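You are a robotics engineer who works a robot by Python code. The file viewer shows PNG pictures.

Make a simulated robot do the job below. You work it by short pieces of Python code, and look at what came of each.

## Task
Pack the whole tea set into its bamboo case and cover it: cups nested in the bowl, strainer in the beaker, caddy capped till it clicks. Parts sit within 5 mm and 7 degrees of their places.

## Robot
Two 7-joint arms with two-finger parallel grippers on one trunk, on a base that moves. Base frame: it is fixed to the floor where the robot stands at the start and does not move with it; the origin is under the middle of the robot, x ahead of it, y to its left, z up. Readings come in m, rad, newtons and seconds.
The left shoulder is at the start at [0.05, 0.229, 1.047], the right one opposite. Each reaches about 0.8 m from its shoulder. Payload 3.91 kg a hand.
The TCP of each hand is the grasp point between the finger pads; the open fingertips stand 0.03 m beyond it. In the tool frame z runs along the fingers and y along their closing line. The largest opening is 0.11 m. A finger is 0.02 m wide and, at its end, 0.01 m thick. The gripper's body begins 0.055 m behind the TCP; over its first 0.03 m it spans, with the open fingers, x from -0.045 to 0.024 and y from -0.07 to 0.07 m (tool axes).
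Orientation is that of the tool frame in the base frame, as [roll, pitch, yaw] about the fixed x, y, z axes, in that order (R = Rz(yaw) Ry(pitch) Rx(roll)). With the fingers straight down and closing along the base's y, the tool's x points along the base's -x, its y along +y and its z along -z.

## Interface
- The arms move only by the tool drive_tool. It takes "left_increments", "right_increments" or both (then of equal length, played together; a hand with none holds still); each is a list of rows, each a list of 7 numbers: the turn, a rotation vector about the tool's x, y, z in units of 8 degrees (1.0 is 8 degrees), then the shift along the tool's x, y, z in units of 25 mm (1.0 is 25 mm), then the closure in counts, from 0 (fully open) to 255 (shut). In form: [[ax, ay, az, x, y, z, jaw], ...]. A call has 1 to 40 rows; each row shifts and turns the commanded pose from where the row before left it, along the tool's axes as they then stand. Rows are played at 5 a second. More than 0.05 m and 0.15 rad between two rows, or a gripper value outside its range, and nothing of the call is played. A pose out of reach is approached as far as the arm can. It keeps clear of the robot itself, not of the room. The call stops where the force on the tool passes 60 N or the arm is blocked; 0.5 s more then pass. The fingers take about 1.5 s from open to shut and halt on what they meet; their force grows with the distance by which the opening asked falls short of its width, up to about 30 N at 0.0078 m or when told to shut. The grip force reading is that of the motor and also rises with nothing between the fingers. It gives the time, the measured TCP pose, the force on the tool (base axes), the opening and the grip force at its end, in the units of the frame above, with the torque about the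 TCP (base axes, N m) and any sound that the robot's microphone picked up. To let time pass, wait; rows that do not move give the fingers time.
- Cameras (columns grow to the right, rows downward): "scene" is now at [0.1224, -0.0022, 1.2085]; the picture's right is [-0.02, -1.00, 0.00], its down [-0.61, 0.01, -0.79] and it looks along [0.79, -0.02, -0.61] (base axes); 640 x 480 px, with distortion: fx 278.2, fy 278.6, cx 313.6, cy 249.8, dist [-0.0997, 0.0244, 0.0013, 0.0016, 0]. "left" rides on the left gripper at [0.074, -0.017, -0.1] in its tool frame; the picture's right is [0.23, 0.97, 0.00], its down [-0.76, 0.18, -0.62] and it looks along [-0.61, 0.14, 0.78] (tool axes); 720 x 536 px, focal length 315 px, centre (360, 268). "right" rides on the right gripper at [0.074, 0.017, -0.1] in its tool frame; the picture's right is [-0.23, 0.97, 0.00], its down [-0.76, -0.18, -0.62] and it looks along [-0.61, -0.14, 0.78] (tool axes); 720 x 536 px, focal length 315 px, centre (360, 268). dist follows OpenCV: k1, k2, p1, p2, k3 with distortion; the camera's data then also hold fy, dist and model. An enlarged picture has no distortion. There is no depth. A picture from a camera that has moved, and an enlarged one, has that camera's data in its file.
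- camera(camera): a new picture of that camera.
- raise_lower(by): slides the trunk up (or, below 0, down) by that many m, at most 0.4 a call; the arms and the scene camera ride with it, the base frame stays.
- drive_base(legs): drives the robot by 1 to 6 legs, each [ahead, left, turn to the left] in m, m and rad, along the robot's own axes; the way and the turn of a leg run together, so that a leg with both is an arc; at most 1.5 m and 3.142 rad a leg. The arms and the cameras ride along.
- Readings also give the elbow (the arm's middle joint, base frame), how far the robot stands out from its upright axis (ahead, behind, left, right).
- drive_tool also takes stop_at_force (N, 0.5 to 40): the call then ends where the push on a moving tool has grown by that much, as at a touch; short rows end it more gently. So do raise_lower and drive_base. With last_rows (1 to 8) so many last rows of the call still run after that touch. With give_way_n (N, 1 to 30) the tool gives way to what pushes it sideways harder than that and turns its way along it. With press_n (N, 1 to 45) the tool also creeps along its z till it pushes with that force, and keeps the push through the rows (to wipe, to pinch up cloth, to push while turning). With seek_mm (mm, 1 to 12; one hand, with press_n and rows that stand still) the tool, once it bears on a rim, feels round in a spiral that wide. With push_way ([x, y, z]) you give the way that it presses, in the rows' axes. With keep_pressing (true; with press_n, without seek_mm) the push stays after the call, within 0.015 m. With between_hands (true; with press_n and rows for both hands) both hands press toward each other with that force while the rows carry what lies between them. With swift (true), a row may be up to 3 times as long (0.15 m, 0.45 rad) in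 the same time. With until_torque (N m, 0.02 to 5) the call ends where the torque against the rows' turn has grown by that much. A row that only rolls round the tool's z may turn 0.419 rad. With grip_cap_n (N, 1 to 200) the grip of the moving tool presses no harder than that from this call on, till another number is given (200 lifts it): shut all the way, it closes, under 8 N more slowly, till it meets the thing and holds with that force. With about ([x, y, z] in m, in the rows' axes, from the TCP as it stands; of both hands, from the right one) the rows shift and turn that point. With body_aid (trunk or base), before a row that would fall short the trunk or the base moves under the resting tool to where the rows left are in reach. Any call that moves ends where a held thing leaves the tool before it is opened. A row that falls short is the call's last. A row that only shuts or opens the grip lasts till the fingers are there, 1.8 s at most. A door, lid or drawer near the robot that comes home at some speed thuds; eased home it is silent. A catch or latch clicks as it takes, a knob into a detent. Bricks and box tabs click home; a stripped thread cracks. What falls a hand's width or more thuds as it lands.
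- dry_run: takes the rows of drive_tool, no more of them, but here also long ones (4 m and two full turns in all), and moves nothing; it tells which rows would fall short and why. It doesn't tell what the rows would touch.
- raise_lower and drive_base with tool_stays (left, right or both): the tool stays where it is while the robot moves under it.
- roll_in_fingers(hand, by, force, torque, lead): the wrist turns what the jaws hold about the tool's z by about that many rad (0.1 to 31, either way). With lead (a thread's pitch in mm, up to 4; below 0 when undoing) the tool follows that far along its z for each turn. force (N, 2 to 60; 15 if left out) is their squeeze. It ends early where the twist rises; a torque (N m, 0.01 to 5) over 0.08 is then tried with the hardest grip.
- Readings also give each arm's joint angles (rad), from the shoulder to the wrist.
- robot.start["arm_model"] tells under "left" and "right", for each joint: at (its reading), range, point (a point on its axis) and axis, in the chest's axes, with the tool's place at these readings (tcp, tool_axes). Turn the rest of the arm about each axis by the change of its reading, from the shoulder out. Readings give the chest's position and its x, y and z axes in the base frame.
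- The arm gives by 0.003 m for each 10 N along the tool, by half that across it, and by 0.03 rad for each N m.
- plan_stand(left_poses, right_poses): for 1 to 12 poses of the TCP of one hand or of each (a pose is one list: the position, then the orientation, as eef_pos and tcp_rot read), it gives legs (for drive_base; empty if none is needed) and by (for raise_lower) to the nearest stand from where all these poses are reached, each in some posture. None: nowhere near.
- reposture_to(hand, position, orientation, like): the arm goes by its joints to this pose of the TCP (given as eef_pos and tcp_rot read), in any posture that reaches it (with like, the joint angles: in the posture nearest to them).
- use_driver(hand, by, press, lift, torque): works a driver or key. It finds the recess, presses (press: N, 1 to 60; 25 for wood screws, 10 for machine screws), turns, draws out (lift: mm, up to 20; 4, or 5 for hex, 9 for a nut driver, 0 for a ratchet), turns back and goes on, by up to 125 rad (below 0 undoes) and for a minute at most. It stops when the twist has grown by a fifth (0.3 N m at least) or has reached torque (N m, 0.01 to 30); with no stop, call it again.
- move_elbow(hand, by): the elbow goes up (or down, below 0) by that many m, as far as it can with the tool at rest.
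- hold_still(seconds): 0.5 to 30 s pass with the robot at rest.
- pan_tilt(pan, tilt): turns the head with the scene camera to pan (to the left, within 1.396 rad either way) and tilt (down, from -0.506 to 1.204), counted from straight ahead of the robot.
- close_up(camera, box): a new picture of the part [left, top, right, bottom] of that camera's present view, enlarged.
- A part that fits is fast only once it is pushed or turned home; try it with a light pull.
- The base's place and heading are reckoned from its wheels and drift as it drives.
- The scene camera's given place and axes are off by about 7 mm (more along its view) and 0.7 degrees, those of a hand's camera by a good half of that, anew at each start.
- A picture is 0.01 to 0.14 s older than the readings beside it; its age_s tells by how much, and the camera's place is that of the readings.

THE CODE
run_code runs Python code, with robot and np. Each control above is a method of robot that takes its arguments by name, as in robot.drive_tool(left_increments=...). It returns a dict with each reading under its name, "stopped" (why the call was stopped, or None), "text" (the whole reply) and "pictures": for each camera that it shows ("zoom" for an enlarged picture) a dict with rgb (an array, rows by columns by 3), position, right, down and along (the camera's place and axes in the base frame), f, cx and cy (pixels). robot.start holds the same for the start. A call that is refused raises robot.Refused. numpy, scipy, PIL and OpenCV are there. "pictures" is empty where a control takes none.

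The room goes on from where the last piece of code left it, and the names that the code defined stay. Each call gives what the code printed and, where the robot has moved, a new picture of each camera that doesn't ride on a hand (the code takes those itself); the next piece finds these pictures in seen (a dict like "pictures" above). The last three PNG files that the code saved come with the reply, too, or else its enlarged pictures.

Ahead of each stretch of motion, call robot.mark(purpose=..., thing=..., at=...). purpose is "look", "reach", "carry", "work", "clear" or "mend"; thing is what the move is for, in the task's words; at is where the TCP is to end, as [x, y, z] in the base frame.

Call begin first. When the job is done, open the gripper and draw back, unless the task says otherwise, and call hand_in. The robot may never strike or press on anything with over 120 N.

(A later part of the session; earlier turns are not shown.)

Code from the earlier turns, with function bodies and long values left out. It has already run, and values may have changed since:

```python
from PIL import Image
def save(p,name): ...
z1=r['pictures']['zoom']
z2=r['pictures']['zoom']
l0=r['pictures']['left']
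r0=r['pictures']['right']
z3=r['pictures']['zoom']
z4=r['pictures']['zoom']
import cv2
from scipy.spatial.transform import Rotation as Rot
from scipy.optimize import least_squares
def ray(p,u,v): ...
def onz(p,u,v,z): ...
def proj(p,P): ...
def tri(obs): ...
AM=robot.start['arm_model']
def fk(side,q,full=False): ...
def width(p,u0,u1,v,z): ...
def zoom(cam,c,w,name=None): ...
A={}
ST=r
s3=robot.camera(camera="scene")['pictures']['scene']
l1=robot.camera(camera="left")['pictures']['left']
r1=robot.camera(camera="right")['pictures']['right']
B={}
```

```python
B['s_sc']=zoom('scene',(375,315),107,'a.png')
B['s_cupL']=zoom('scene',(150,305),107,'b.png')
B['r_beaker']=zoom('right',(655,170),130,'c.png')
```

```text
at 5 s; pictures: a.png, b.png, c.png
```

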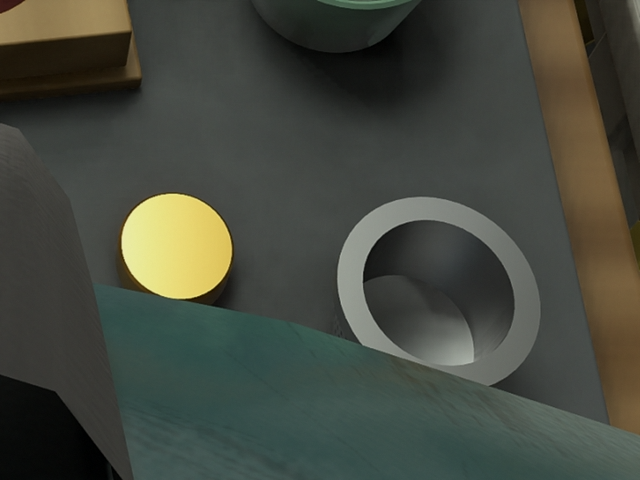

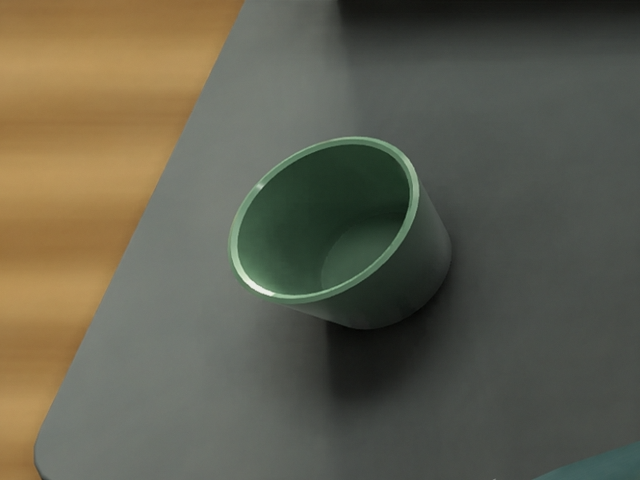

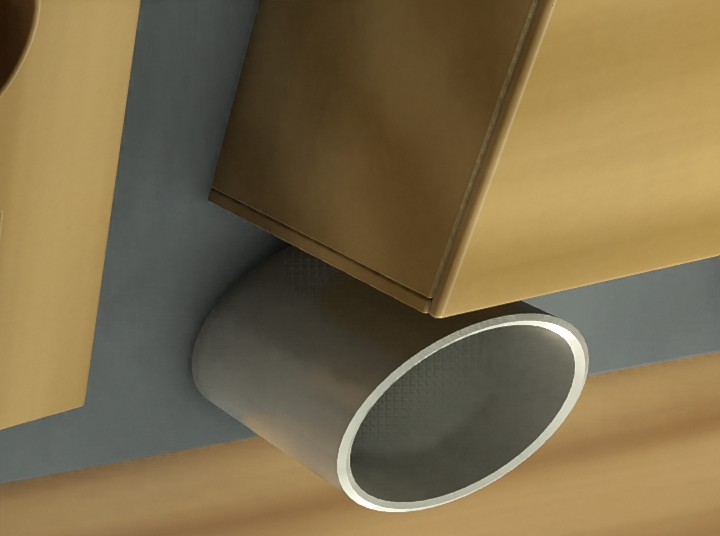

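```python
# ---- bundle framework
PAR={};PRI={}
def par(n,v,s=None):
    PAR[n]=np.array(v,float)
    if s is not None: PRI[n]=(np.array(v,float),np.array(s,float))
par('cam_s',np.zeros(6),[.012]*3+[.005,.005,.008]);par('cam_l',np.zeros(6),[.007]*3+[.003,.003,.004]);par('cam_r',np.zeros(6),[.007]*3+[.003,.003,.004])
par('drift',np.zeros(3),[.01,.01,.01])
def tag(p,cam,shot,old=False):
    p['cam']=cam;p['shot']=shot;p['old']=old
    if 'sh_'+shot not in PAR: par('sh_'+shot,np.zeros(6),([.0015]*3+[.0008]*3) if cam!='s' else ([.001]*3+[.0006]*3))
    return p
def cor(p,P=None):
    P=P or PAR
    R=np.array([p['right'],p['down'],p['along']]).T
    c=P['cam_'+p['cam']]+P['sh_'+p['shot']]
    pos=p['position']+R@c[3:];R=R@Rot.from_rotvec(c[:3]).as_matrix()
    if p['old']:
        d=P['drift'];Rz=Rot.from_rotvec([0,0,d[2]]).as_matrix();pos=Rz@pos+[d[0],d[1],0];R=Rz@R
    q=dict(p);q.update(position=pos,right=R[:,0],down=R[:,1],along=R[:,2]);return q
for k,p in B.items(): tag(p,k[0],k[0]+'B')
tag(l1,'l','lB');tag(r1,'r','rB');tag(s3,'s','sB')
for k,p in A.items(): tag(p,'s','sA',True)
for p in (z1,z2,z3,z4): tag(p,'s','s0',True)
tag(l0,'l','l0',True);tag(r0,'r','r0',True)
par('zm',[0.77]);par('case',[0.77,-0.066,0.0]);par('cdim',[.125,.054,.81,.13,.06,.778,.078,.026]) # a b zt a2 b2 zp s h
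par('cover',[0.815,0.168,-0.08]);par('vdim',[.06,.13,.855])
def loc(pose,x,y,z):
    c,s=np.cos(pose[2]),np.sin(pose[2]);return np.array([pose[0]+c*x-s*y,pose[1]+s*x+c*y,z])
def mpt(P,n):
    k,sx,sy=n[:-2],{'F':1,'N':-1}[n[-2]],{'L':1,'R':-1}[n[-1]]
    a,b,zt,a2,b2,zp,s,h=P['cdim']
    if k=='blk':return loc(P['case'],sx*a,sy*b,zt)
    if k=='plt':return loc(P['case'],sx*a2,sy*b2,zp)
    if k=='plb':return loc(P['case'],sx*a2,sy*b2,P['zm'][0])
    if k=='sq':return loc(P['case'],s+sx*h,sy*h,zt)
    v=P['vdim']
    if k=='ct':return loc(P['cover'],sx*v[0],sy*v[1],v[2])
    if k=='cb':return loc(P['cover'],sx*v[0],sy*v[1],P['zm'][0])
PTS=[(B['s_case'],dict(blkFL=(193,43),blkFR=(379,28),blkNL=(219,419),blkNR=(452,396),sqFL=(244,58),sqFR=(335,51),sqNL=(249,126),sqNR=(345,118),pltNL=(213,455),pltNR=(459,430),pltFL=(188,70))),
(B['l_case'],dict(blkFL=(493,492),sqNR=(307,330),sqNL=(427,345),sqFL=(434,455),pltFL=(512,481),ctNR=(614,180),ctFR=(578,486),cbNR=(631,150))),
(B['r_case'],dict(blkNR=(261,97),blkNL=(508,1),blkFL=(444,466),sqNR=(315,411),sqNL=(407,384),sqFL=(400,458),sqFR=(314,483),pltNR=(230,86),cbNR=(552,173),cbFR=(499,376),ctNR=(677,197),ctFR=(596,428))),
(B['s_cover'],dict(ctFL=(125,170),ctFR=(562,159),ctNL=(53,327),ctNR=(546,315),cbNL=(133,415),cbNR=(568,403),cbFR=(583,256))),
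(B['l_cover'],dict(ctNR=(83,57),ctNL=(685,201),ctFL=(549,436),ctFR=(49,341),cbNR=(99,30),cbNL=(604,151))),
(A['case'],dict(blkFL=(193,55),blkFR=(398,55),blkNL=(193,372),blkNR=(439,373),sqFL=(247,71),sqFR=(347,72),sqNL=(248,131),sqNR=(352,131),pltNL=(181,424),pltNR=(443,425),plbNL=(182,435),plbNR=(442,435)))]
CIR=[] # (pic, circle fn name, pixels)
def circ(P,n):
    if n=='p1': return np.r_[loc(P['case'],P['pk'][0],0,P['cdim'][2]),P['pk'][1]]
    if n=='p2': return np.r_[loc(P['case'],P['pk'][2],0,P['cdim'][2]),P['pk'][3]]
    return P[n]
def rays(p,uv):
    uv=np.array(uv,float);return np.outer((uv[:,0]-p['cx'])/p['f'],p['right'])+np.outer((uv[:,1]-p['cy'])/p['f'],p['down'])+p['along']
def cres(q,c,uv):
    d=rays(q,uv);X=q['position']+d*((c[2]-q['position'][2])/d[:,2])[:,None]
    v=X[:,:2]-c[:2];a=np.arctan2(v[:,1],v[:,0])
    f=lambda a:proj(q,np.c_[c[0]+c[3]*np.cos(a),c[1]+c[3]*np.sin(a),np.full(len(a),c[2])])
    u=f(a);t=f(a+.01)-u;t/=np.linalg.norm(t,axis=1)[:,None];e=np.array(uv)-u
    return e[:,0]*t[:,1]-e[:,1]*t[:,0]
EXTRA=[]
def solve(free=None,verbose=True):
    ks=free or list(PAR);x0=np.concatenate([PAR[k] for k in ks])
    def un(x):
        P=dict(PAR);i=0
        for k in ks: n=len(PAR[k]);P[k]=x[i:i+n];i+=n
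        return P
    def f(x):
        P=un(x);o=[]
        for p,d in PTS:
            o.append((proj(cor(p,P),np.array([mpt(P,n) for n in d]))-np.array(list(d.values()))).ravel())
        for p,n,uv in CIR: o.append(cres(cor(p,P),circ(P,n),uv)*min(1,np.sqrt(12/len(uv))))
        for e in EXTRA: o.append(e(P))
        for k in ks:
            if k in PRI:o.append((P[k]-PRI[k][0])/PRI[k][1])
        return np.concatenate(o)
    s=least_squares(f,x0,x_scale=0.001,loss='soft_l1',max_nfev=40);PAR.update(un(s.x))
    sd=un(np.sqrt(np.diag(np.linalg.pinv(s.jac.T@s.jac))))
    if verbose:
        print('rms',np.sqrt(np.mean(s.fun**2)),'max',abs(s.fun).max())
        for k in ks:
            if not k.startswith('sh_') or verbose==2:print(k,PAR[k],'+-',sd[k])
solve()
```

```text
rms 0.49089089324926466 max 1.788104736523593
cam_s [-0.0045  0.0012  0.0026  0.0008 -0.0007 -0.002 ] +- [0.0025 0.0039 0.0044 0.0029 0.0032 0.0042]
cam_l [-0.0038  0.001  -0.0067 -0.0003 -0.0017  0.0041] +- [0.0035 0.0042 0.0048 0.0027 0.0028 0.0046]
cam_r [-0.     -0.0034  0.0025  0.0007  0.0011 -0.0036] +- [0.0036 0.0048 0.0047 0.0029 0.0027 0.0042]
drift [-0.0049  0.0007  0.0019] +- [0.0036 0.0024 0.0024]
zm [0.7649] +- [0.0074]
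case [ 0.7718 -0.0681 -0.0107] +- [0.0043 0.0025 0.0052]
cdim [0.126  0.0554 0.7989 0.1311 0.0604 0.7722 0.0833 0.0267] +- [0.0015 0.0007 0.007  0.0016 0.0007 0.0073 0.001  0.0003]
cover [ 0.817   0.1702 -0.0882] +- [0.0049 0.004  0.0055]
vdim [0.0602 0.1312 0.8498] +- [0.0007 0.0016 0.0065]
at 5 s; pictures: none, as the robot has not moved
```

```python
par('pk',[-.075,.037,.005,.031])
par('bowl',[.68,-.207,.812,.039]);par('cup1',[.789,-.2,.812,.035]);par('cup2',[.63,.25,.812,.032]);par('cup3',[.869,-.255,.812,.028])
par('beaker',[.91,.06,.83,.029]);par('neck',[.93,.2,.83,.016]);par('cap',[.57,-.12,.785,.018]);par('strn',[.546,-.197,.81,.031]);par('strn_i',[.023])
par('bot',[.03,.027,.023,.02,.026,.023,.018])
BN=['bowl','cup1','cup2','cup3','beaker','strn','cap']
_c=circ
def circ(P,n):
    if n=='strn_i': return np.r_[P['strn'][:3],P['strn_i']]
    if n.endswith('_b'): return np.r_[P[n[:-2]][:2],P['zm'],P['bot'][BN.index(n[:-2])]]
    return _c(P,n)
TH=np.linspace(0,2*np.pi,180,endpoint=False)
def cpts(c): return np.c_[c[0]+c[3]*np.cos(TH),c[1]+c[3]*np.sin(TH),np.full(len(TH),c[2])]
N_=None
BOX=[(B['s_cups'],dict(bowl=(256,285,425,427),cup1=(204,131,343,235),cup3=(287,27,391,99),bowl_b=(N_,N_,N_,459),cup1_b=(N_,N_,N_,279),cup3_b=(N_,N_,N_,147))),
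(B['l_cups'],dict(cup1=(240,25,507,300),cup3=(196,336,387,507),cup1_b=(N_,N_,553,N_),cup3_b=(N_,325,439,N_))),
(B['r_cups'],dict(bowl=(265,25,435,212),cup1=(324,258,459,388),cup3=(265,438,360,519),cup3_b=(N_,416,N_,N_),cup1_b=(N_,249,N_,N_))),
(B['s_cupL'],dict(cup2=(228,136,420,304),cup2_b=(N_,N_,452,330))),(z2,dict(cup2=(145,288,238,341))),
(z4,dict(bowl=(251,240,439,347),cup1=(202,126,353,202),cup3=(297,55,408,107))),
(B['l_back'],dict(beaker=(46,173,236,340),neck=(551,316,651,398))),(B['r_beaker'],dict(beaker=(337,314,589,513),beaker_b=(192,N_,N_,N_))),(B['s_cover'],dict(beaker=(474,105,566,N_),neck=(259,116,311,151))),
(B['s_case'],dict(p1=(250,263,399,389),p2=(250,151,365,242))),(B['r_case'],dict(p1=(301,70,454,237),p2=(310,256,424,366))),(B['l_case'],dict(p2=(275,119,427,285))),(A['case'],dict(p1=(233,253,391,357),p2=(243,157,367,234))),
(B['s_sc'],dict(cap=(121,193,233,299),strn=(337,196,541,N_),strn_i=(363,220,515,366))),(A['sc'],dict(cap=(151,217,238,281),strn=(315,201,472,316),strn_i=(335,215,452,300),strn_b=(309,N_,N_,376),cap_b=(146,N_,N_,304),bowl_b=(N_,N_,N_,154))),(z1,dict(cap=(268,321,320,356),strn=(365,307,461,370)))]
def boxres(P):
    o=[]
    for p,d in BOX:
        q=cor(p,P)
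        for n,b in d.items():
            u=proj(q,cpts(circ(P,n)));m=np.r_[u.min(0),u.max(0)]
            o+=[m[i]-b[i] for i in range(4) if b[i] is not None]
    return np.array(o)
EXTRA[:]=[boxres]
solve()
C=lambda k:cor(B[k])
print('caddy top corners')
for a,b in (((249,128),(667,396)),((325,113),(522,408))): print(tri([(C('s_cover'),*a),(C('l_back'),*b)]))
for z in (0.815,0.82):print([onz(C('l_back'),*u,z) for u in((523,284),(678,272),(668,396),(521,408))])
print('handle')
for a,b in (((266,200),(407,321)),((356,199),(299,300)),((261,218),(417,289)),((360,217),(307,267))): print(tri([(C('s_cover'),*a),(C('l_cover'),*b)]))
B['l_caddy']=tag(zoom('left',(435,200),130,'a.png'),'l','lB')
B['s_caddy']=tag(zoom('scene',(192,198),70,'b.png'),'s','sB')
```

```text
rms 0.48396919372295766 max 1.8817127075995188
cam_s [-0.0045  0.0009  0.0034  0.0001 -0.0021 -0.0011] +- [0.0018 0.0032 0.0035 0.0026 0.0028 0.0029]
cam_l [-0.0052  0.0007 -0.0061 -0.0003 -0.0014  0.0045] +- [0.0031 0.0034 0.0038 0.0027 0.0025 0.0032]
cam_r [ 0.0005 -0.0009  0.0059  0.0004  0.0005 -0.0016] +- [0.0031 0.0036 0.0039 0.0028 0.0023 0.0028]
drift [-0.0051  0.0005  0.0018] +- [0.0032 0.0017 0.0018]
zm [0.766] +- [0.0062]
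case [ 0.7726 -0.0677 -0.0116] +- [0.0032 0.0023 0.0043]
cdim [0.1258 0.0552 0.7998 0.131  0.0603 0.7731 0.0831 0.0267] +- [0.0014 0.0006 0.0059 0.0015 0.0007 0.0061 0.0009 0.0003]
cover [ 0.8179  0.1701 -0.0889] +- [0.0038 0.0038 0.0044]
vdim [0.0601 0.1309 0.8505] +- [0.0007 0.0015 0.0054]
pk [-0.0787  0.0368  0.0033  0.0307] +- [0.0009 0.0004 0.0003 0.0004]
bowl [ 0.6761 -0.2044  0.8119  0.0385] +- [0.0026 0.0025 0.0057 0.0004]
cup1 [ 0.7808 -0.198   0.8121  0.0349] +- [0.0033 0.0025 0.0058 0.0004]
cup2 [0.6352 0.2566 0.8132 0.0313] +- [0.003  0.0047 0.006  0.0004]
cup3 [ 0.8607 -0.2536  0.812   0.0278] +- [0.004  0.003  0.0058 0.0003]
beaker [0.9173 0.0647 0.829  0.0294] +- [0.0046 0.0031 0.0057 0.0003]
neck [0.9352 0.2155 0.8309 0.0161] +- [0.0051 0.0044 0.0059 0.0003]
cap [ 0.5757 -0.1251  0.7795  0.0185] +- [0.0023 0.0022 0.0061 0.0002]
strn [ 0.5385 -0.1946  0.814   0.0306] +- [0.0024 0.0024 0.0058 0.0004]
strn_i [0.0228] +- [0.0003]
bot [0.0295 0.0263 0.0226 0.0197 0.0282 0.0228 0.0192] +- [0.0008 0.0005 0.0011 0.0005 0.0006 0.0008 0.0006]
caddy top corners
(array([0.9521, 0.244 , 0.8239]), [0.0004, 0.0004])
(array([0.9648, 0.1975, 0.8208]), [0.0005, 0.0005])
[array([0.92  , 0.1885, 0.815 ]), array([0.9099, 0.2372, 0.815 ]), array([0.9579, 0.2487, 0.815 ]), array([0.9687, 0.1995, 0.815 ])]
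[array([0.9172, 0.1871, 0.82  ]), array([0.9072, 0.2352, 0.82  ]), array([0.9546, 0.2465, 0.82  ]), array([0.9653, 0.1979, 0.82  ])]
handle
(array([0.827 , 0.1942, 0.8751]), [0.0, 0.0])
(array([0.8238, 0.1454, 0.8731]), [0.0002, 0.0002])
(array([0.812 , 0.194 , 0.8762]), [0.0002, 0.0002])
(array([0.8099, 0.144 , 0.8722]), [0.0017, 0.0017])
at 5 s; pictures: a.png, b.png
```

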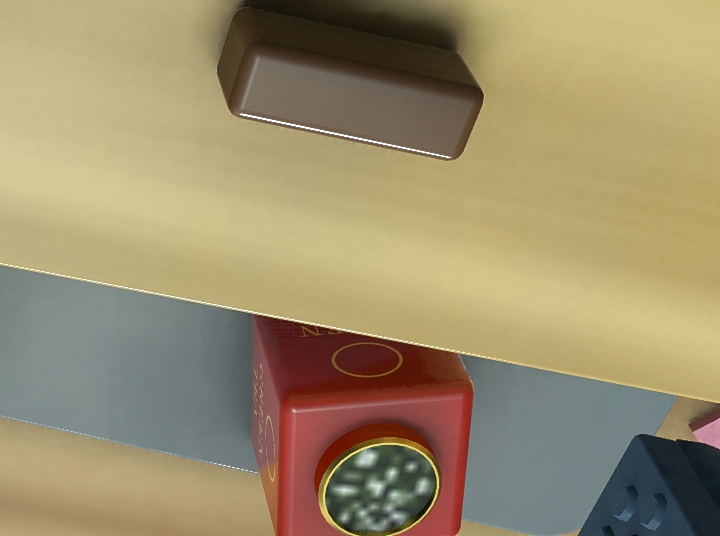

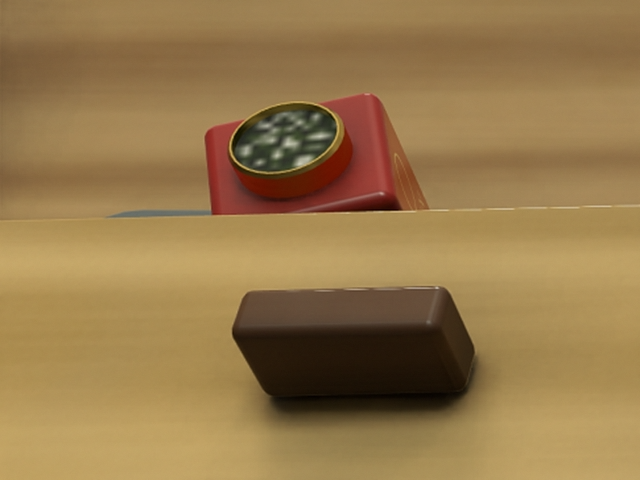

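```python
def fitflat(pb,c0,fixxy=None):
    def f(x):
        c=np.r_[fixxy,x] if fixxy is not None else x;o=[]
        for p,b in pb:
            u=proj(cor(p),cpts(c));m=np.r_[u.min(0),u.max(0)];o+=[m[i]-b[i] for i in range(4) if b[i] is not None]
        return o
    s=least_squares(f,c0,x_scale=.001);return s.x,s.fun
print('bowl floor',fitflat([(B['r_cups'],(273,45,383,168))],[.772,.028],PAR['bowl'][:2]))
def RD(yaw=0,pitch=0):
    # fingers down; yaw about z from the plain pose; pitch>0 leans the fingers away from the robot
    return (Rot.from_euler('z',yaw)*Rot.from_euler('y',-pitch)).as_matrix()@np.diag([-1.,1,-1])
def meas(side,r=None):
    r=r or ST;return np.array(r[side+'_eef_pos']),Rot.from_euler('xyz',r[side+'_tcp_rot']).as_matrix()
CH=[]
def fkpose(side,r=None):
    r=r or ST;ch=np.mean(CH,0);P,T=fk(side,r[side+'_joint angles']);Rz=Rot.from_euler('z',ch[3]).as_matrix()
    z=r['chest position'][2];zz=[c[2] for c in CH if abs(c[2]-z)<0.0025]
    return np.r_[ch[:2],np.mean(zz)]+Rz@P,Rz@T
def logst(r):
    global ST;ST=r;a=np.array(r['chest axes']);CH.append(np.r_[r['chest position'],np.arctan2(a[0][1],a[0][0])])
logst(ST)
CMD={s:list(fkpose(s)) for s in('left','right')}
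for s in CMD: CMD[s][1]=Rot.from_matrix(CMD[s][1]).as_matrix()
JAW={'left':0,'right':0}
def jw(w): return float(np.clip(255*(1-w/0.11),0,255))
def plan(side,way,R1=None,w=None,v=0.22,acc=0.5,blend=0.04,rot=(0,1),jr=(0,0.7),start=None,n=None):
    p0,R0=start or CMD[side];pts=[np.array(p0,float)]+[np.array(x,float) for x in way]
    path=[pts[0]]
    for i in range(1,len(pts)-1):
        a,b,c=pts[i-1:i+2];la,lc=np.linalg.norm(a-b),np.linalg.norm(c-b);d=min(blend,la/2,lc/2)
        A_=b+(a-b)/la*d;C_=b+(c-b)/lc*d
        path+=[(1-t)**2*A_+2*t*(1-t)*b+t*t*C_ for t in np.linspace(0,1,12)]
    path=np.array(path+[pts[-1]]);s=np.r_[0,np.cumsum(np.linalg.norm(np.diff(path,axis=0),axis=1))];Ln=max(s[-1],1e-9)
    R1=R0 if R1 is None else R1;rv=Rot.from_matrix(R0.T@R1).as_rotvec();ang=np.linalg.norm(rv)
    Le=max(Ln,ang/(rot[1]-rot[0])*v/0.68,0.002)
    ta=min(v/acc,np.sqrt(Le/acc));T=Le/(acc*ta)+ta;n=n or max(2,int(np.ceil(T*5)));fa=ta/T
    def prof(t):
        vv=1/(1-fa)
        return vv*t*t/2/fa if t<fa else (1-vv*(1-t)**2/2/fa if t>1-fa else vv*(t-fa/2))
    j0=JAW[side];j1=j0 if w is None else jw(w);rows=[];p,R=pts[0],R0
    for k in range(1,n+1):
        u=prof(k/n);pn=np.array([np.interp(u*Ln,s,path[:,i]) for i in range(3)])
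        Rn=R0@Rot.from_rotvec(rv*np.clip((u-rot[0])/(rot[1]-rot[0]),0,1)).as_matrix()
        j=j0+(j1-j0)*np.clip((k/n-jr[0])/(jr[1]-jr[0]),0,1)
        rows.append([float(x) for x in np.r_[Rot.from_matrix(R.T@Rn).as_rotvec()/np.radians(8),R.T@(pn-p)/0.025,j]]);p,R=pn,Rn
    return rows,(p,R),j1
def ang(R): return np.degrees(Rot.from_matrix(R@np.diag([-1.,1,-1])).as_euler('xyz'))
def rep(side,r):
    p,R=meas(side,r);pf,Rf=fkpose(side,r)
    print(side,'t',r['time_s'],'stopped',r['stopped']);print(' cmd',CMD[side][0],ang(CMD[side][1]).round(2));print(' mea',p,ang(R).round(2));print(' fk ',pf,ang(Rf).round(2))
    print(' F',r[side+'_contact_force'],'T',r[side+'_ft_torque'],'w',r[side+'_gripper_width'],'g',r[side+'_grasp_force'],'q',r[side+'_joint angles'],'elbow',r[side+'_elbow'],'chest z',r['chest position'][2])
    for l in r['text'].splitlines():
        if not l.startswith(('time_s','left_','right_','trunk travel','robot x','stands out','chest ','head pan')):print(' >>',l)
def est(side):
    p,R=meas(side);return [p,R]
def go(side,way,R1=None,w=None,opts={},hold=0,**k):
    rows,end,j=plan(side,way,R1,w,**k);rows+=[[0]*6+[j]]*hold
    r=robot.drive_tool(**{side+'_increments':rows},**opts);logst(r);JAW[side]=j
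    CMD[side]=list(end) if not r['stopped'] else est(side)
    rep(side,r);return r
def grip(side,w,cap=None):
    j=jw(w);o={'grip_cap_n':cap} if cap else {}
    r=robot.drive_tool(**{side+'_increments':[[0]*6+[j]]},**o);logst(r);JAW[side]=j;rep(side,r);return r
def dry(side,poses):
    p,R=CMD[side];rows=[]
    for pn,Rn in poses:
        pn=np.array(pn,float);rows.append([float(x) for x in np.r_[Rot.from_matrix(R.T@Rn).as_rotvec()/np.radians(8),R.T@(pn-p)/0.025,0]]);p,R=pn,Rn
    print(robot.dry_run(**{side+'_increments':rows})['text'])
print(CMD)
p1=circ(PAR,'p1');p2=circ(PAR,'p2');p3=loc(PAR['case'],PAR['cdim'][6],0,.8);print(p1,p2,p3)
Ra=RD(0.0)
dry('right',[([.676,-.204,.89],Ra),([.676,-.204,.826],Ra),([.694,-.067,.89],Ra),([.694,-.067,.83],Ra),([.781,-.198,.835],Ra),([.694,-.067,.91],Ra),([.861,-.254,.835],Ra),([.694,-.067,.91],Ra),([.5385,-.195,.83],Ra),([.776,-.068,.93],Ra),([.576,-.125,.80],Ra),([.856,-.069,.88],Ra),([.856,-.069,.85],Ra)])
dry('left',[([.635,.2566,.835],Ra),([.694,-.067,.92],RD(-.5)),([.694,-.067,.85],RD(-.5)),([.917,.065,.93],RD(-.09)),([.917,.065,.84],RD(-.09)),([.776,-.068,.85],RD(-.09)),([.936,.216,.93],RD(.215)),([.936,.216,.832],RD(.215)),([.856,-.069,.84],RD(0)),([.818,.17,.885],RD(-.089+np.pi/2)),([.773,-.068,.98],RD(0)),([.773,-.068,.89],RD(0))])
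```

```text
bowl floor (array([0.7721, 0.0271]), array([ 0.2202, -0.3034,  0.3546, -0.4923]))
{'left': [array([0.7673, 0.0827, 1.1201]), array([[-0.9928,  0.1198, -0.0001],
       [ 0.1198,  0.9928,  0.0002],
       [ 0.0001,  0.0002, -1.    ]])], 'right': [array([ 0.627 , -0.3326,  1.1654]), array([[-0.9929,  0.1188,  0.    ],
       [ 0.1188,  0.9929,  0.0001],
       [ 0.    ,  0.0001, -1.    ]])]}
[ 0.6939 -0.0667  0.7998  0.0368] [ 0.7759 -0.0677  0.7998  0.0307] [ 0.8557 -0.0686  0.8   ]
right hand would fall short: row 1, 2, 3, 4, 5, 6, 7, 8, 9, 10, 11, 12, 13 (row 1: joint 1, 2 at its end (1 is at the shoulder); short by 0.021 m and 0.0 rad; another posture of the arm reaches the last pose; with body_aid the robot looks for a place from which the rows are in reach)
every row is in reach
at 5 s; pictures: scene
```

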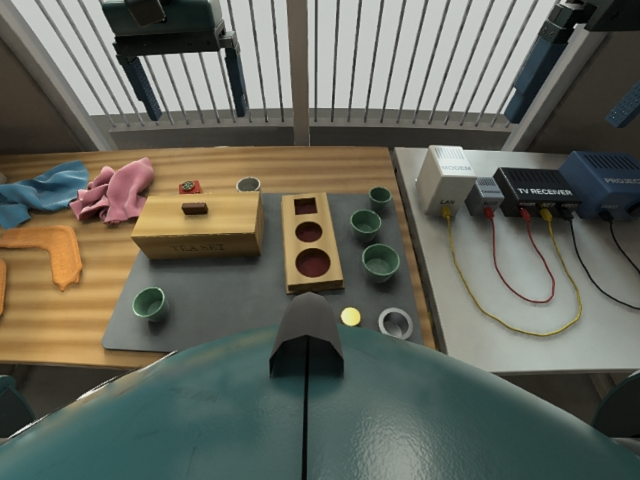

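```python
def toC(p,R):
    ch=np.mean(CH,0);ch[2]=CH[-1][2];Rz=Rot.from_euler('z',ch[3]).as_matrix();return Rz.T@(np.array(p)-ch[:3]),Rz.T@R
def toW(p):
    ch=np.mean(CH,0);ch[2]=CH[-1][2];Rz=Rot.from_euler('z',ch[3]).as_matrix();return Rz@p+ch[:3]
def ik(side,p,R,q0,ez=None):
    pc,Rc=toC(p,R);rg=np.array(AM[side]['range'])
    def f(q):
        P,T,pts=fk(side,q,True)
        return np.r_[(P-pc)*100,Rot.from_matrix(Rc.T@T).as_rotvec()*30,(q-q0)*.02,0 if ez is None else (toW(pts[3])[2]-ez)*10]
    s=least_squares(f,np.clip(q0,rg[:,0]+.03,rg[:,1]-.03),bounds=(rg[:,0]+.02,rg[:,1]-.02));return s.x,np.linalg.norm(s.fun[:6])
qn=np.array(ST['right_joint angles'])
tp=[.676,-.2044,.93]
for ez in (1.25,1.2,1.15):
    q,e=ik('right',tp,RD(0),np.array([1.87,.6,1.47,1.57,-1.3,1.8,-2.2]),ez);print(ez,q,e)
    for t in np.linspace(0,1,6):
        P,T,pts=fk('right',qn+(q-qn)*t,True);print('   ',toW(P),T[:,2],toW(pts[3]))
```

```text
1.25 [ 2.0094  0.5716 -2.1952  1.9332 -1.3309  1.1072 -2.0733] 6.511882592385597e-05
    [ 0.627  -0.3326  1.1654] [-0.      0.0001 -1.    ] [ 0.3585 -0.4678  1.359 ]
    [ 0.5952 -0.4525  1.1259] [ 0.1448  0.2337 -0.9615] [ 0.2656 -0.5282  1.2784]
    [ 0.6091 -0.4388  1.0331] [ 0.1612  0.4985 -0.8518] [ 0.2694 -0.5577  1.167 ]
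    [ 0.6545 -0.32    0.9755] [ 0.0155  0.6199 -0.7845] [ 0.3603 -0.5514  1.106 ]
    [ 0.6668 -0.2044  0.9494] [-0.1223  0.4509 -0.8842] [ 0.4717 -0.5082  1.1399]
    [ 0.676  -0.2044  0.93  ] [-0. -0. -1.] [ 0.5288 -0.4321  1.2499]
1.2 [ 1.8112  0.6604 -1.9465  1.9332 -1.469   1.2945 -2.0388] 5.854645360056757e-05
    [ 0.627  -0.3326  1.1654] [-0.      0.0001 -1.    ] [ 0.3585 -0.4678  1.359 ]
    [ 0.5932 -0.4536  1.1289] [ 0.1193  0.1801 -0.9764] [ 0.2703 -0.526   1.2842]
    [ 0.5966 -0.4568  1.0373] [ 0.1285  0.4045 -0.9054] [ 0.2653 -0.5563  1.1779]
    [ 0.6396 -0.3601  0.9706] [ 0.0143  0.521  -0.8534] [ 0.3416 -0.5546  1.1068]
    [ 0.6654 -0.2446  0.9442] [-0.1002  0.3888 -0.9158] [ 0.4503 -0.5194  1.1152]
    [ 0.676  -0.2044  0.93  ] [-0. -0. -1.] [ 0.5279 -0.4535  1.1999]
1.15 [ 1.5955  0.7025 -1.6852  1.9332 -1.5879  1.4721 -2.0311] 5.2620785372402794e-05
    [ 0.627  -0.3326  1.1654] [-0.      0.0001 -1.    ] [ 0.3585 -0.4678  1.359 ]
    [ 0.5921 -0.453   1.1303] [ 0.0939  0.1389 -0.9858] [ 0.2761 -0.525   1.2871]
    [ 0.5873 -0.4683  1.0409] [ 0.0899  0.3267 -0.9409] [ 0.2656 -0.5556  1.1843]
    [ 0.6252 -0.3895  0.9677] [-0.0064  0.4317 -0.902 ] [ 0.3301 -0.5558  1.1053]
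    [ 0.66   -0.2766  0.9382] [-0.0974  0.3268 -0.9401] [ 0.4342 -0.5241  1.0916]
    [ 0.676  -0.2044  0.93  ] [-0. -0. -1.] [ 0.5256 -0.4629  1.1499]
at 5 s; pictures: none, as the robot has not moved
```

```python
NS=[0]
def shot(cam,name=None):
    NS[0]+=1;p=robot.camera(camera=cam)['pictures'][cam];tag(p,cam[0],cam[0]+'_%d'%NS[0])
    if name:save(p,name)
    return p
def zat(p,X,w,name=None):
    cam={'s':'scene','l':'left','r':'right'}[p['cam']];u=proj(cor(p),X)[0]
    return tag(zoom(cam,u,w,name),p['cam'],p['shot'])
tp=[.676,-.2044,.905]
q,e=ik('right',tp,RD(0),np.array([1.8,.66,-1.95,1.93,-1.47,1.3,-2.04]),1.18)
robot.mark(purpose="reach",thing="bowl",at=[.676,-.2044,.828])
r=robot.reposture_to(hand='right',position=tp,orientation=[np.pi,0,np.pi],like=[float(x) for x in q]);logst(r)
CMD['right']=[np.array(tp),RD(0)];rep('right',r)
r2=shot('right','a.png');print({k:v for k,v in r2.items() if k!='rgb'})
dry('right',[([.676,-.204,.826],Ra),([.694,-.067,.89],Ra),([.694,-.067,.83],Ra),([.781,-.198,.835],Ra),([.694,-.067,.91],Ra),([.861,-.254,.835],Ra),([.694,-.067,.91],Ra),([.5385,-.195,.83],Ra),([.776,-.068,.93],Ra),([.576,-.125,.80],Ra),([.856,-.069,.88],Ra),([.856,-.069,.85],Ra)])
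```

```text
right t 10.0 stopped None
 cmd [ 0.676  -0.2044  0.905 ] [0. 0. 0.]
 mea [ 0.6761 -0.2037  0.9042] [-0.09 -0.17  0.09]
 fk  [ 0.6768 -0.2045  0.9058] [-0.12 -0.07 -0.05]
 F [-0.6, 0.2, 0.4] T [0.01, -0.02, -0.01] w 0.1101 g 0.0 q [1.693, 0.665, -1.892, 1.916, -1.564, 1.309, -2.026] elbow [0.5312, -0.4523, 1.1707] chest z 1.1488
{'position': array([ 0.6034, -0.1874,  1.0046]), 'right': array([ 0.226 ,  0.9741, -0.004 ]), 'down': array([ 0.7614, -0.1741,  0.6244]), 'along': array([ 0.6076, -0.1442, -0.7811]), 'f': 315.3, 'cx': 360.0, 'cy': 268.0, 'age_s': 0.031, 'cam': 'r', 'shot': 'r_1', 'old': False}
every row is in reach
at 10 s; pictures: scene, a.png
```

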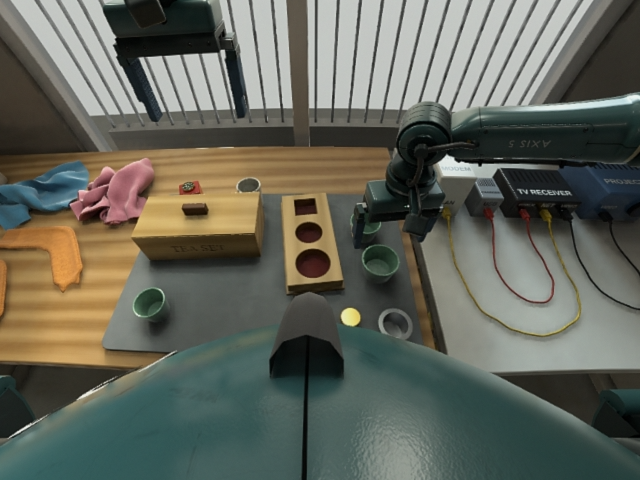

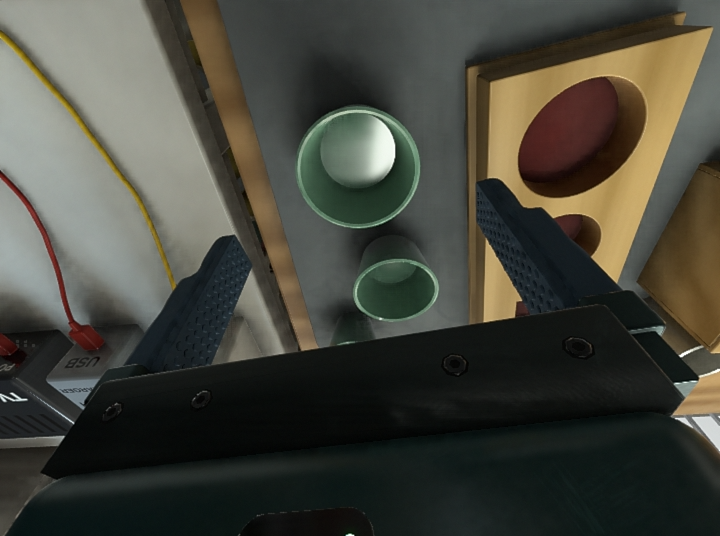

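```python
from scipy.ndimage import map_coordinates,gaussian_filter
def bbox(p,c):
    u=proj(cor(p),cpts(c));return np.r_[u.min(0),u.max(0)].round(1)
def draw(p,name,circs=(),lines=(),pts=()):
    im=p['rgb'].copy();q=cor(p)
    for c in circs:
        for u in proj(q,cpts(c))[::3]:cv2.circle(im,(int(round(u[0])),int(round(u[1]))),1,(255,0,255),-1)
    for l in lines: cv2.polylines(im,[np.round(proj(q,np.array(l))*16).astype(np.int32)],True,(0,255,255),1,cv2.LINE_AA,4)
    for X in pts:
        u=proj(q,X)[0];cv2.drawMarker(im,(int(round(u[0])),int(round(u[1]))),(255,0,0),cv2.MARKER_CROSS,9,1)
    Image.fromarray(im).save(name)
def tips(side,w,pose=None):
    p,R=pose or CMD[side];return [p+R@np.array([x,s*w/2,0.03]) for s in(-1,1) for x in(-.01,.01)]
E={}
E['bowl']=zat(r2,[.72,-.2,.812],320,'a.png')
E['case']=zat(r2,[.69,-.07,.80],300,'b.png')
print(bbox(E['bowl'],PAR['bowl']),bbox(E['bowl'],PAR['cup1']),bbox(E['case'],p1))
draw(r2,'c.png',[PAR['bowl'],PAR['cup1'],p1],pts=tips('right',.11))
```

```text
[176.5 -13.4 453.7 259.6] [302.8 329.7 493.6 471.4] [235.8 117.6 542.4 410.5]
at 10 s; pictures: a.png, b.png, c.png
```

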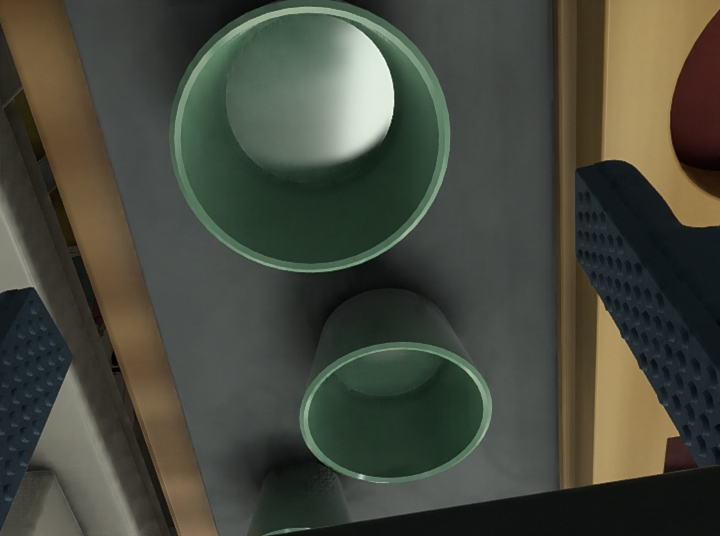

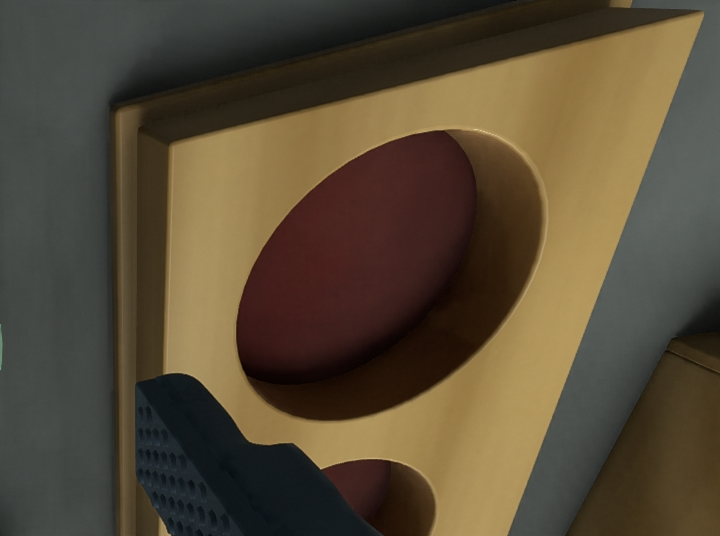

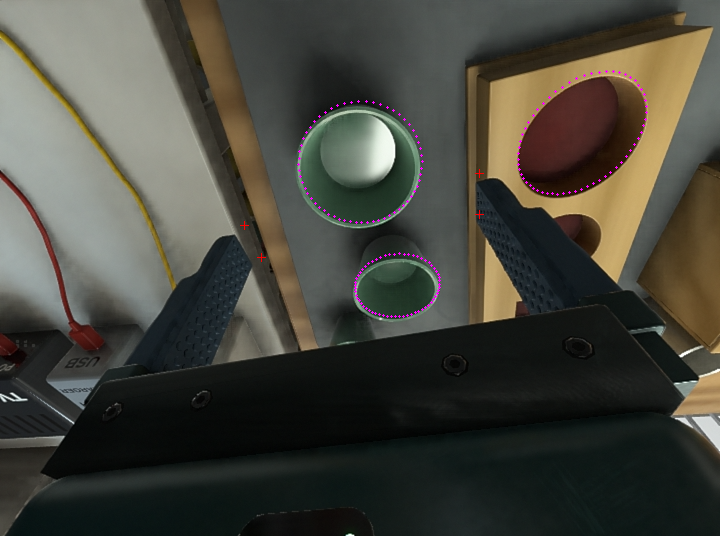

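```python
l2=shot('left')
F={}
F['r-']=tag(zoom('right',(238,250),120),'r',r2['shot']);F['r+']=tag(zoom('right',(485,200),120),'r',r2['shot'])
F['l-']=tag(zoom('left',(228,195),120),'l',l2['shot']);F['l+']=tag(zoom('left',(482,248),120),'l',l2['shot'])
Image.fromarray(np.hstack([F['r-']['rgb'],F['r+']['rgb']])).point(lambda v:255*(v/255)**.7).save('a.png')
Image.fromarray(np.hstack([F['l-']['rgb'],F['l+']['rgb']])).point(lambda v:255*(v/255)**.7).save('b.png')
s4=shot('scene');F['s']=tag(zoom('scene',(390,235),107,'c.png'),'s',s4['shot'])
print(proj(cor(F['s']),np.array(tips('right',.11))))
```

```text
[[458.1729 240.2292]
 [479.0983 289.0122]
 [126.5909 273.7335]
 [140.3057 324.0285]]
at 10 s; pictures: a.png, b.png, c.png
```

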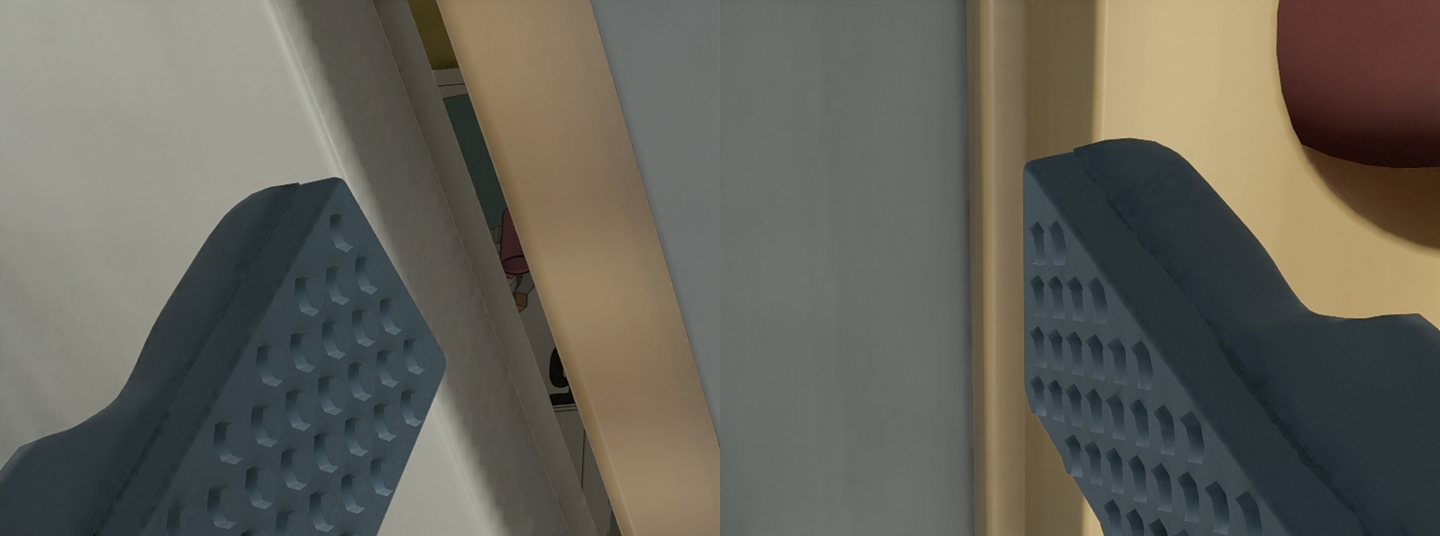

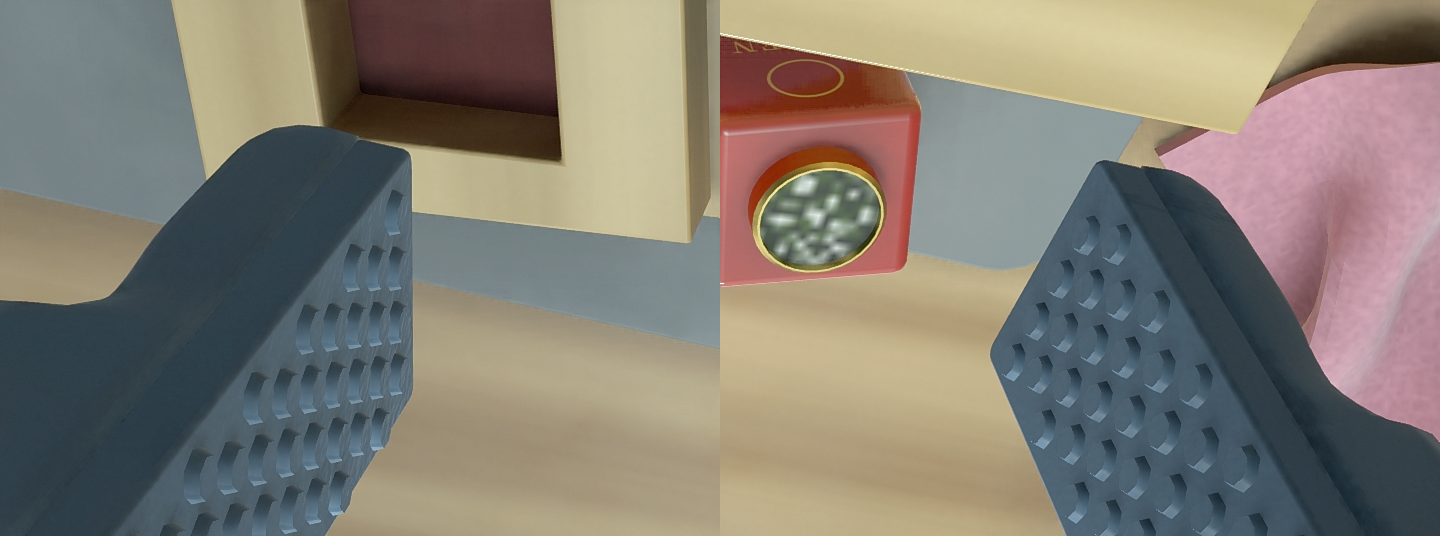

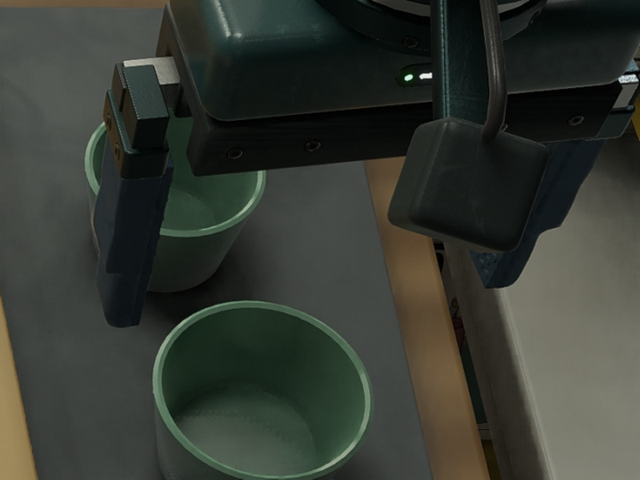

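```python
def mount(c):
    s=1 if c=='l' else -1
    al=np.array([-.607,.1418*s,.782]);al/=np.linalg.norm(al);rt=np.array([.1418*s,.607,0]);rt/=np.linalg.norm(rt)
    return np.array([.0737,-.0172*s,-.1]),np.array([rt,np.cross(al,rt),al]).T
print(mount('l'),mount('r'))
def retool(p,pose):
    t,M=mount(p['cam']);R=pose[1]@M;p.update(position=pose[0]+pose[1]@t,right=R[:,0],down=R[:,1],along=R[:,2],tool=[pose[0].copy(),pose[1].copy()]);return p
def best(side,usecmd=True):
    ps=[meas(side),fkpose(side)]+([CMD[side]] if usecmd else []);w=[.5,1,1][:len(ps)]
    return [np.average([p[0] for p in ps],0,w),Rot.from_matrix([p[1] for p in ps]).mean(w).as_matrix()]
PL=[np.array([.7666,.0823,1.1205]),RD(-.1195)];PR=[np.array([.6267,-.3326,1.1655]),RD(-.1193)]
for k,p in B.items():
    if k[0]!='s':retool(p,PL if k[0]=='l' else PR)
for p in (l1,l2,F['l-'],F['l+']):retool(p,PL)
retool(r1,PR)
P2=best('right')
for p in (r2,E['bowl'],E['case'],F['r-'],F['r+']):retool(p,P2)
for k in PRI:
    if k.startswith(('sh_lB','sh_rB','sh_l_','sh_r_')):PRI[k]=(np.zeros(6),np.array([.0012]*3+[.0005]*3))
F['s'].update({k:B['s_case'][k] for k in('position','right','down','along','shot')})
par('fing',[.01,.055,.03],[.0005,.0007,.0007])
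FO=[(F['r-'],1,-1,(340,176)),(F['r-'],-1,-1,(448,364)),(F['r+'],1,1,(304,162)),(F['r+'],-1,1,(304,404)),(F['l-'],1,-1,(411,150)),(F['l-'],-1,-1,(413,396)),(F['l+'],1,1,(379,160)),(F['l+'],-1,1,(269,353))]
def fres(P):
    o=[]
    for p,sx,sy,u in FO:
        Q=dict(P);Q['sh_'+p['shot']]=np.zeros(6)
        o.append((proj(cor(p,Q),p['tool'][0]+p['tool'][1]@(P['fing']*[sx,sy,1]))[0]-u)/3)
    for sy,u in((-1,(485,289)),(1,(139,325))):o.append((proj(cor(F['s'],P),P2[0]+P2[1]@(P['fing']*[1,sy,1]))[0]-u)/3)
    return np.concatenate(o)
EXTRA[:]=[boxres,fres]
BOX+=[(E['bowl'],dict(bowl=(170,N_,451,272),cup1=(300,342,492,483),cup1_b=(N_,288,N_,N_))),(E['case'],dict(p1=(236,128,547,422)))]
PTS+=[(E['case'],dict(blkNR=(170,144),blkNL=(704,11),pltNR=(116,107)))]
solve()
```

```text
(array([ 0.0737, -0.0172, -0.1   ]), array([[ 0.2275, -0.7615, -0.607 ],
       [ 0.9738,  0.1779,  0.1418],
       [ 0.    , -0.6233,  0.782 ]])) (array([ 0.0737,  0.0172, -0.1   ]), array([[-0.2275, -0.7615, -0.607 ],
       [ 0.9738, -0.1779, -0.1418],
       [ 0.    , -0.6233,  0.782 ]]))
rms 0.5182559762715296 max 2.2697248682840154
cam_s [-0.0053 -0.0004  0.0024  0.0003 -0.0041  0.0013] +- [0.0018 0.0023 0.0018 0.0014 0.0013 0.0016]
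cam_l [-0.0028  0.0012 -0.005  -0.0014 -0.0014  0.0044] +- [0.0025 0.0023 0.0015 0.0004 0.0006 0.0014]
cam_r [-0.0003  0.0024  0.0064  0.0025 -0.0028  0.0001] +- [0.0021 0.002  0.0016 0.0004 0.0006 0.0015]
drift [-0.0022 -0.0005  0.0021] +- [0.0013 0.0014 0.0017]
zm [0.7708] +- [0.0017]
case [ 0.7705 -0.0667 -0.0096] +- [0.0011 0.0005 0.0019]
cdim [0.1241 0.0545 0.8042 0.1295 0.0596 0.7778 0.082  0.0264] +- [0.0003 0.0002 0.0016 0.0004 0.0002 0.0017 0.0003 0.0001]
cover [ 0.8152  0.1684 -0.0881] +- [0.0012 0.0008 0.0021]
vdim [0.0594 0.1294 0.8543] +- [0.0002 0.0004 0.0017]
pk [-0.0776  0.0364  0.0032  0.0304] +- [0.0003 0.0001 0.0003 0.0002]
bowl [ 0.6753 -0.202   0.8163  0.038 ] +- [0.0009 0.0005 0.0016 0.0002]
cup1 [ 0.7787 -0.1955  0.8165  0.0344] +- [0.0011 0.0005 0.0016 0.0001]
cup2 [0.6344 0.2537 0.8174 0.0309] +- [0.0015 0.0016 0.0025 0.0002]
cup3 [ 0.8575 -0.2502  0.8164  0.0275] +- [0.0012 0.0007 0.0017 0.0001]
beaker [0.9133 0.0643 0.8332 0.029 ] +- [0.0013 0.0007 0.0017 0.0001]
neck [0.9309 0.2133 0.8349 0.0159] +- [0.0019 0.0012 0.0025 0.0002]
cap [ 0.576  -0.1238  0.7842  0.0183] +- [0.001  0.0006 0.0018 0.0001]
strn [ 0.5395 -0.1926  0.8183  0.0303] +- [0.001  0.0007 0.0018 0.0002]
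strn_i [0.0225] +- [0.0001]
bot [0.029  0.026  0.0224 0.0193 0.0276 0.0226 0.019 ] +- [0.0007 0.0004 0.001  0.0004 0.0005 0.0007 0.0005]
fing [0.0098 0.0561 0.0298] +- [0.0001 0.0005 0.0007]
at 10 s; pictures: none, as the robot has not moved
```

```python
_shot=shot
def shot(cam,name=None,usecmd=True):
    p=_shot(cam,name)
    if cam!='scene':
        retool(p,best(cam,usecmd));PRI['sh_'+p['shot']]=(np.zeros(6),np.array([.0012]*3+[.0005]*3))
    return p
_zat=zat
def zat(p,X,w,name=None):
    z=_zat(p,X,w,name)
    if 'tool' in p:retool(z,p['tool'])
    return z
g=[.6753,-.202,.8323]
robot.mark(purpose="reach",thing="bowl",at=g)
go('right',[g],w=.092,v=.15,acc=.35)
grip('right',0,cap=14)
r3=shot('right','a.png')
z=zat(r3,PAR['bowl'][:3],260);print(bbox(z,PAR['bowl']));draw(z,'b.png',[PAR['bowl']])
```

```text
right t 11.4 stopped None
 cmd [ 0.6753 -0.202   0.8323] [0. 0. 0.]
 mea [ 0.677  -0.2008  0.8311] [0.03 0.11 0.03]
 fk  [ 0.6766 -0.2031  0.8324] [-0.07  0.11  0.02]
 F [0.3, 0.1, -0.6] T [-0.01, -0.02, 0.01] w 0.0917 g 0.1 q [1.548, 0.621, -1.955, 1.841, -1.7, 1.196, -2.014] elbow [0.5407, -0.4468, 1.1323] chest z 1.1488
 >> right joints allow a turn about the tool's z of: [5.061, -0.873]
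right t 12.9 stopped None
 cmd [ 0.6753 -0.202   0.8323] [0. 0. 0.]
 mea [ 0.6769 -0.2007  0.8311] [0.15 0.11 0.15]
 fk  [ 0.6765 -0.2019  0.8331] [0.15 0.02 0.12]
 F [0.1, 0.7, -0.8] T [0.05, 0.01, 0.03] w 0.0752 g 15.0 q [1.548, 0.621, -1.953, 1.843, -1.7, 1.194, -2.014] elbow [0.5404, -0.4461, 1.1321] chest z 1.1488
 >> right joints allow a turn about the tool's z of: [5.061, -0.873]
[114.7  26.1 605.4 440.4]
at 13 s; pictures: scene, a.png, b.png
```

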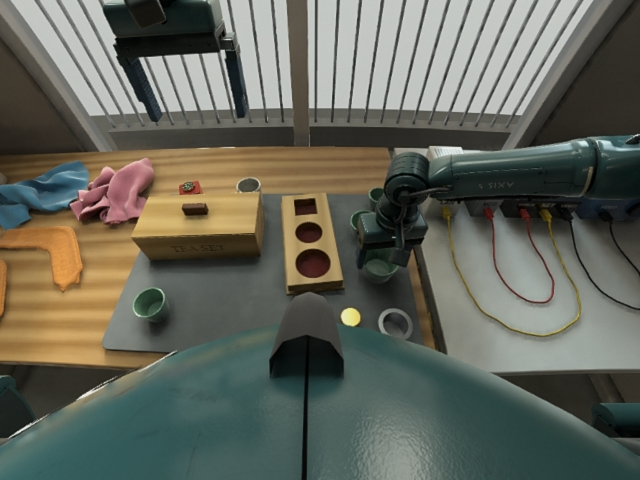

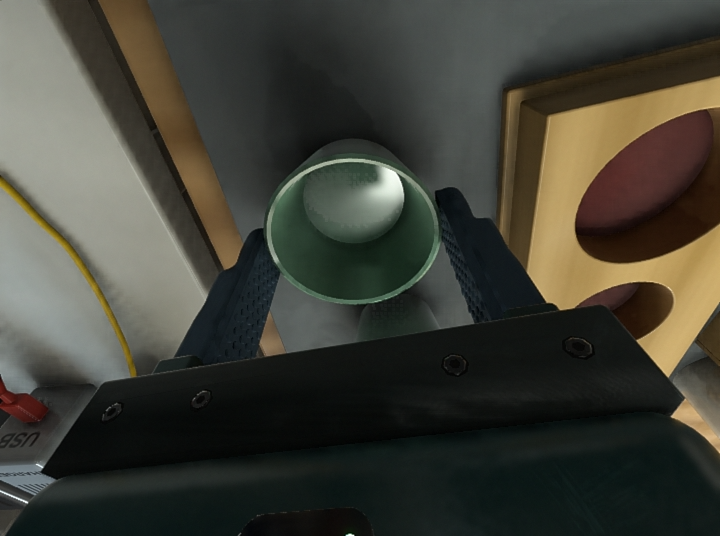

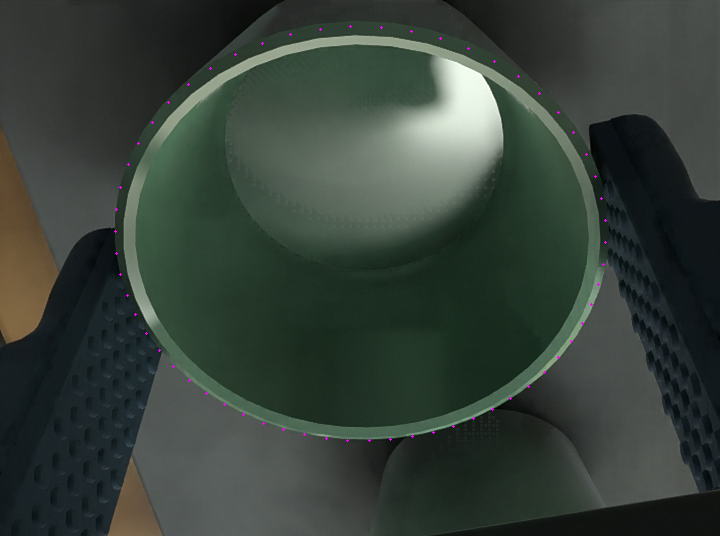

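```python
E['case3']=zat(r3,[.68,-.085,.80],240,'c.png')
E['bowl3']=z
p1=circ(PAR,'p1');print(p1)
c=CMD['right'][0];d=p1[:2]-PAR['bowl'][:2];t=c[:2]+d
robot.mark(purpose="carry",thing="bowl",at=[t[0],t[1],.841])
go('right',[[c[0],c[1],.895],[t[0],t[1],.895],[t[0],t[1],.862]],v=.18,acc=.4,blend=.025)
r4=shot('right','a.png')
z=zat(r4,[p1[0],p1[1],.83],280);draw(z,'b.png',[p1,np.r_[p1[:2],PAR['bowl'][2]+.862-.8323,.038],np.r_[p1[:2],PAR['zm'][0]+.862-.8323,.029]])
```

```text
[ 0.6929 -0.066   0.8042  0.0364]
right t 15.2 stopped None
 cmd [ 0.693 -0.066  0.862] [0. 0. 0.]
 mea [ 0.6935 -0.066   0.8615] [0.15 0.   0.15]
 fk  [ 0.6931 -0.0663  0.8634] [-0.01  0.01  0.05]
 F [-0.1, 0.1, -2.2] T [-0.03, 0.0, 0.01] w 0.0752 g 14.8 q [1.566, 0.227, -1.864, 1.642, -1.597, 1.278, -1.843] elbow [0.5985, -0.3368, 1.1427] chest z 1.1472
 >> right joints allow a turn about the tool's z of: [4.887, -1.047]
at 15 s; pictures: scene, c.png, a.png, b.png
```

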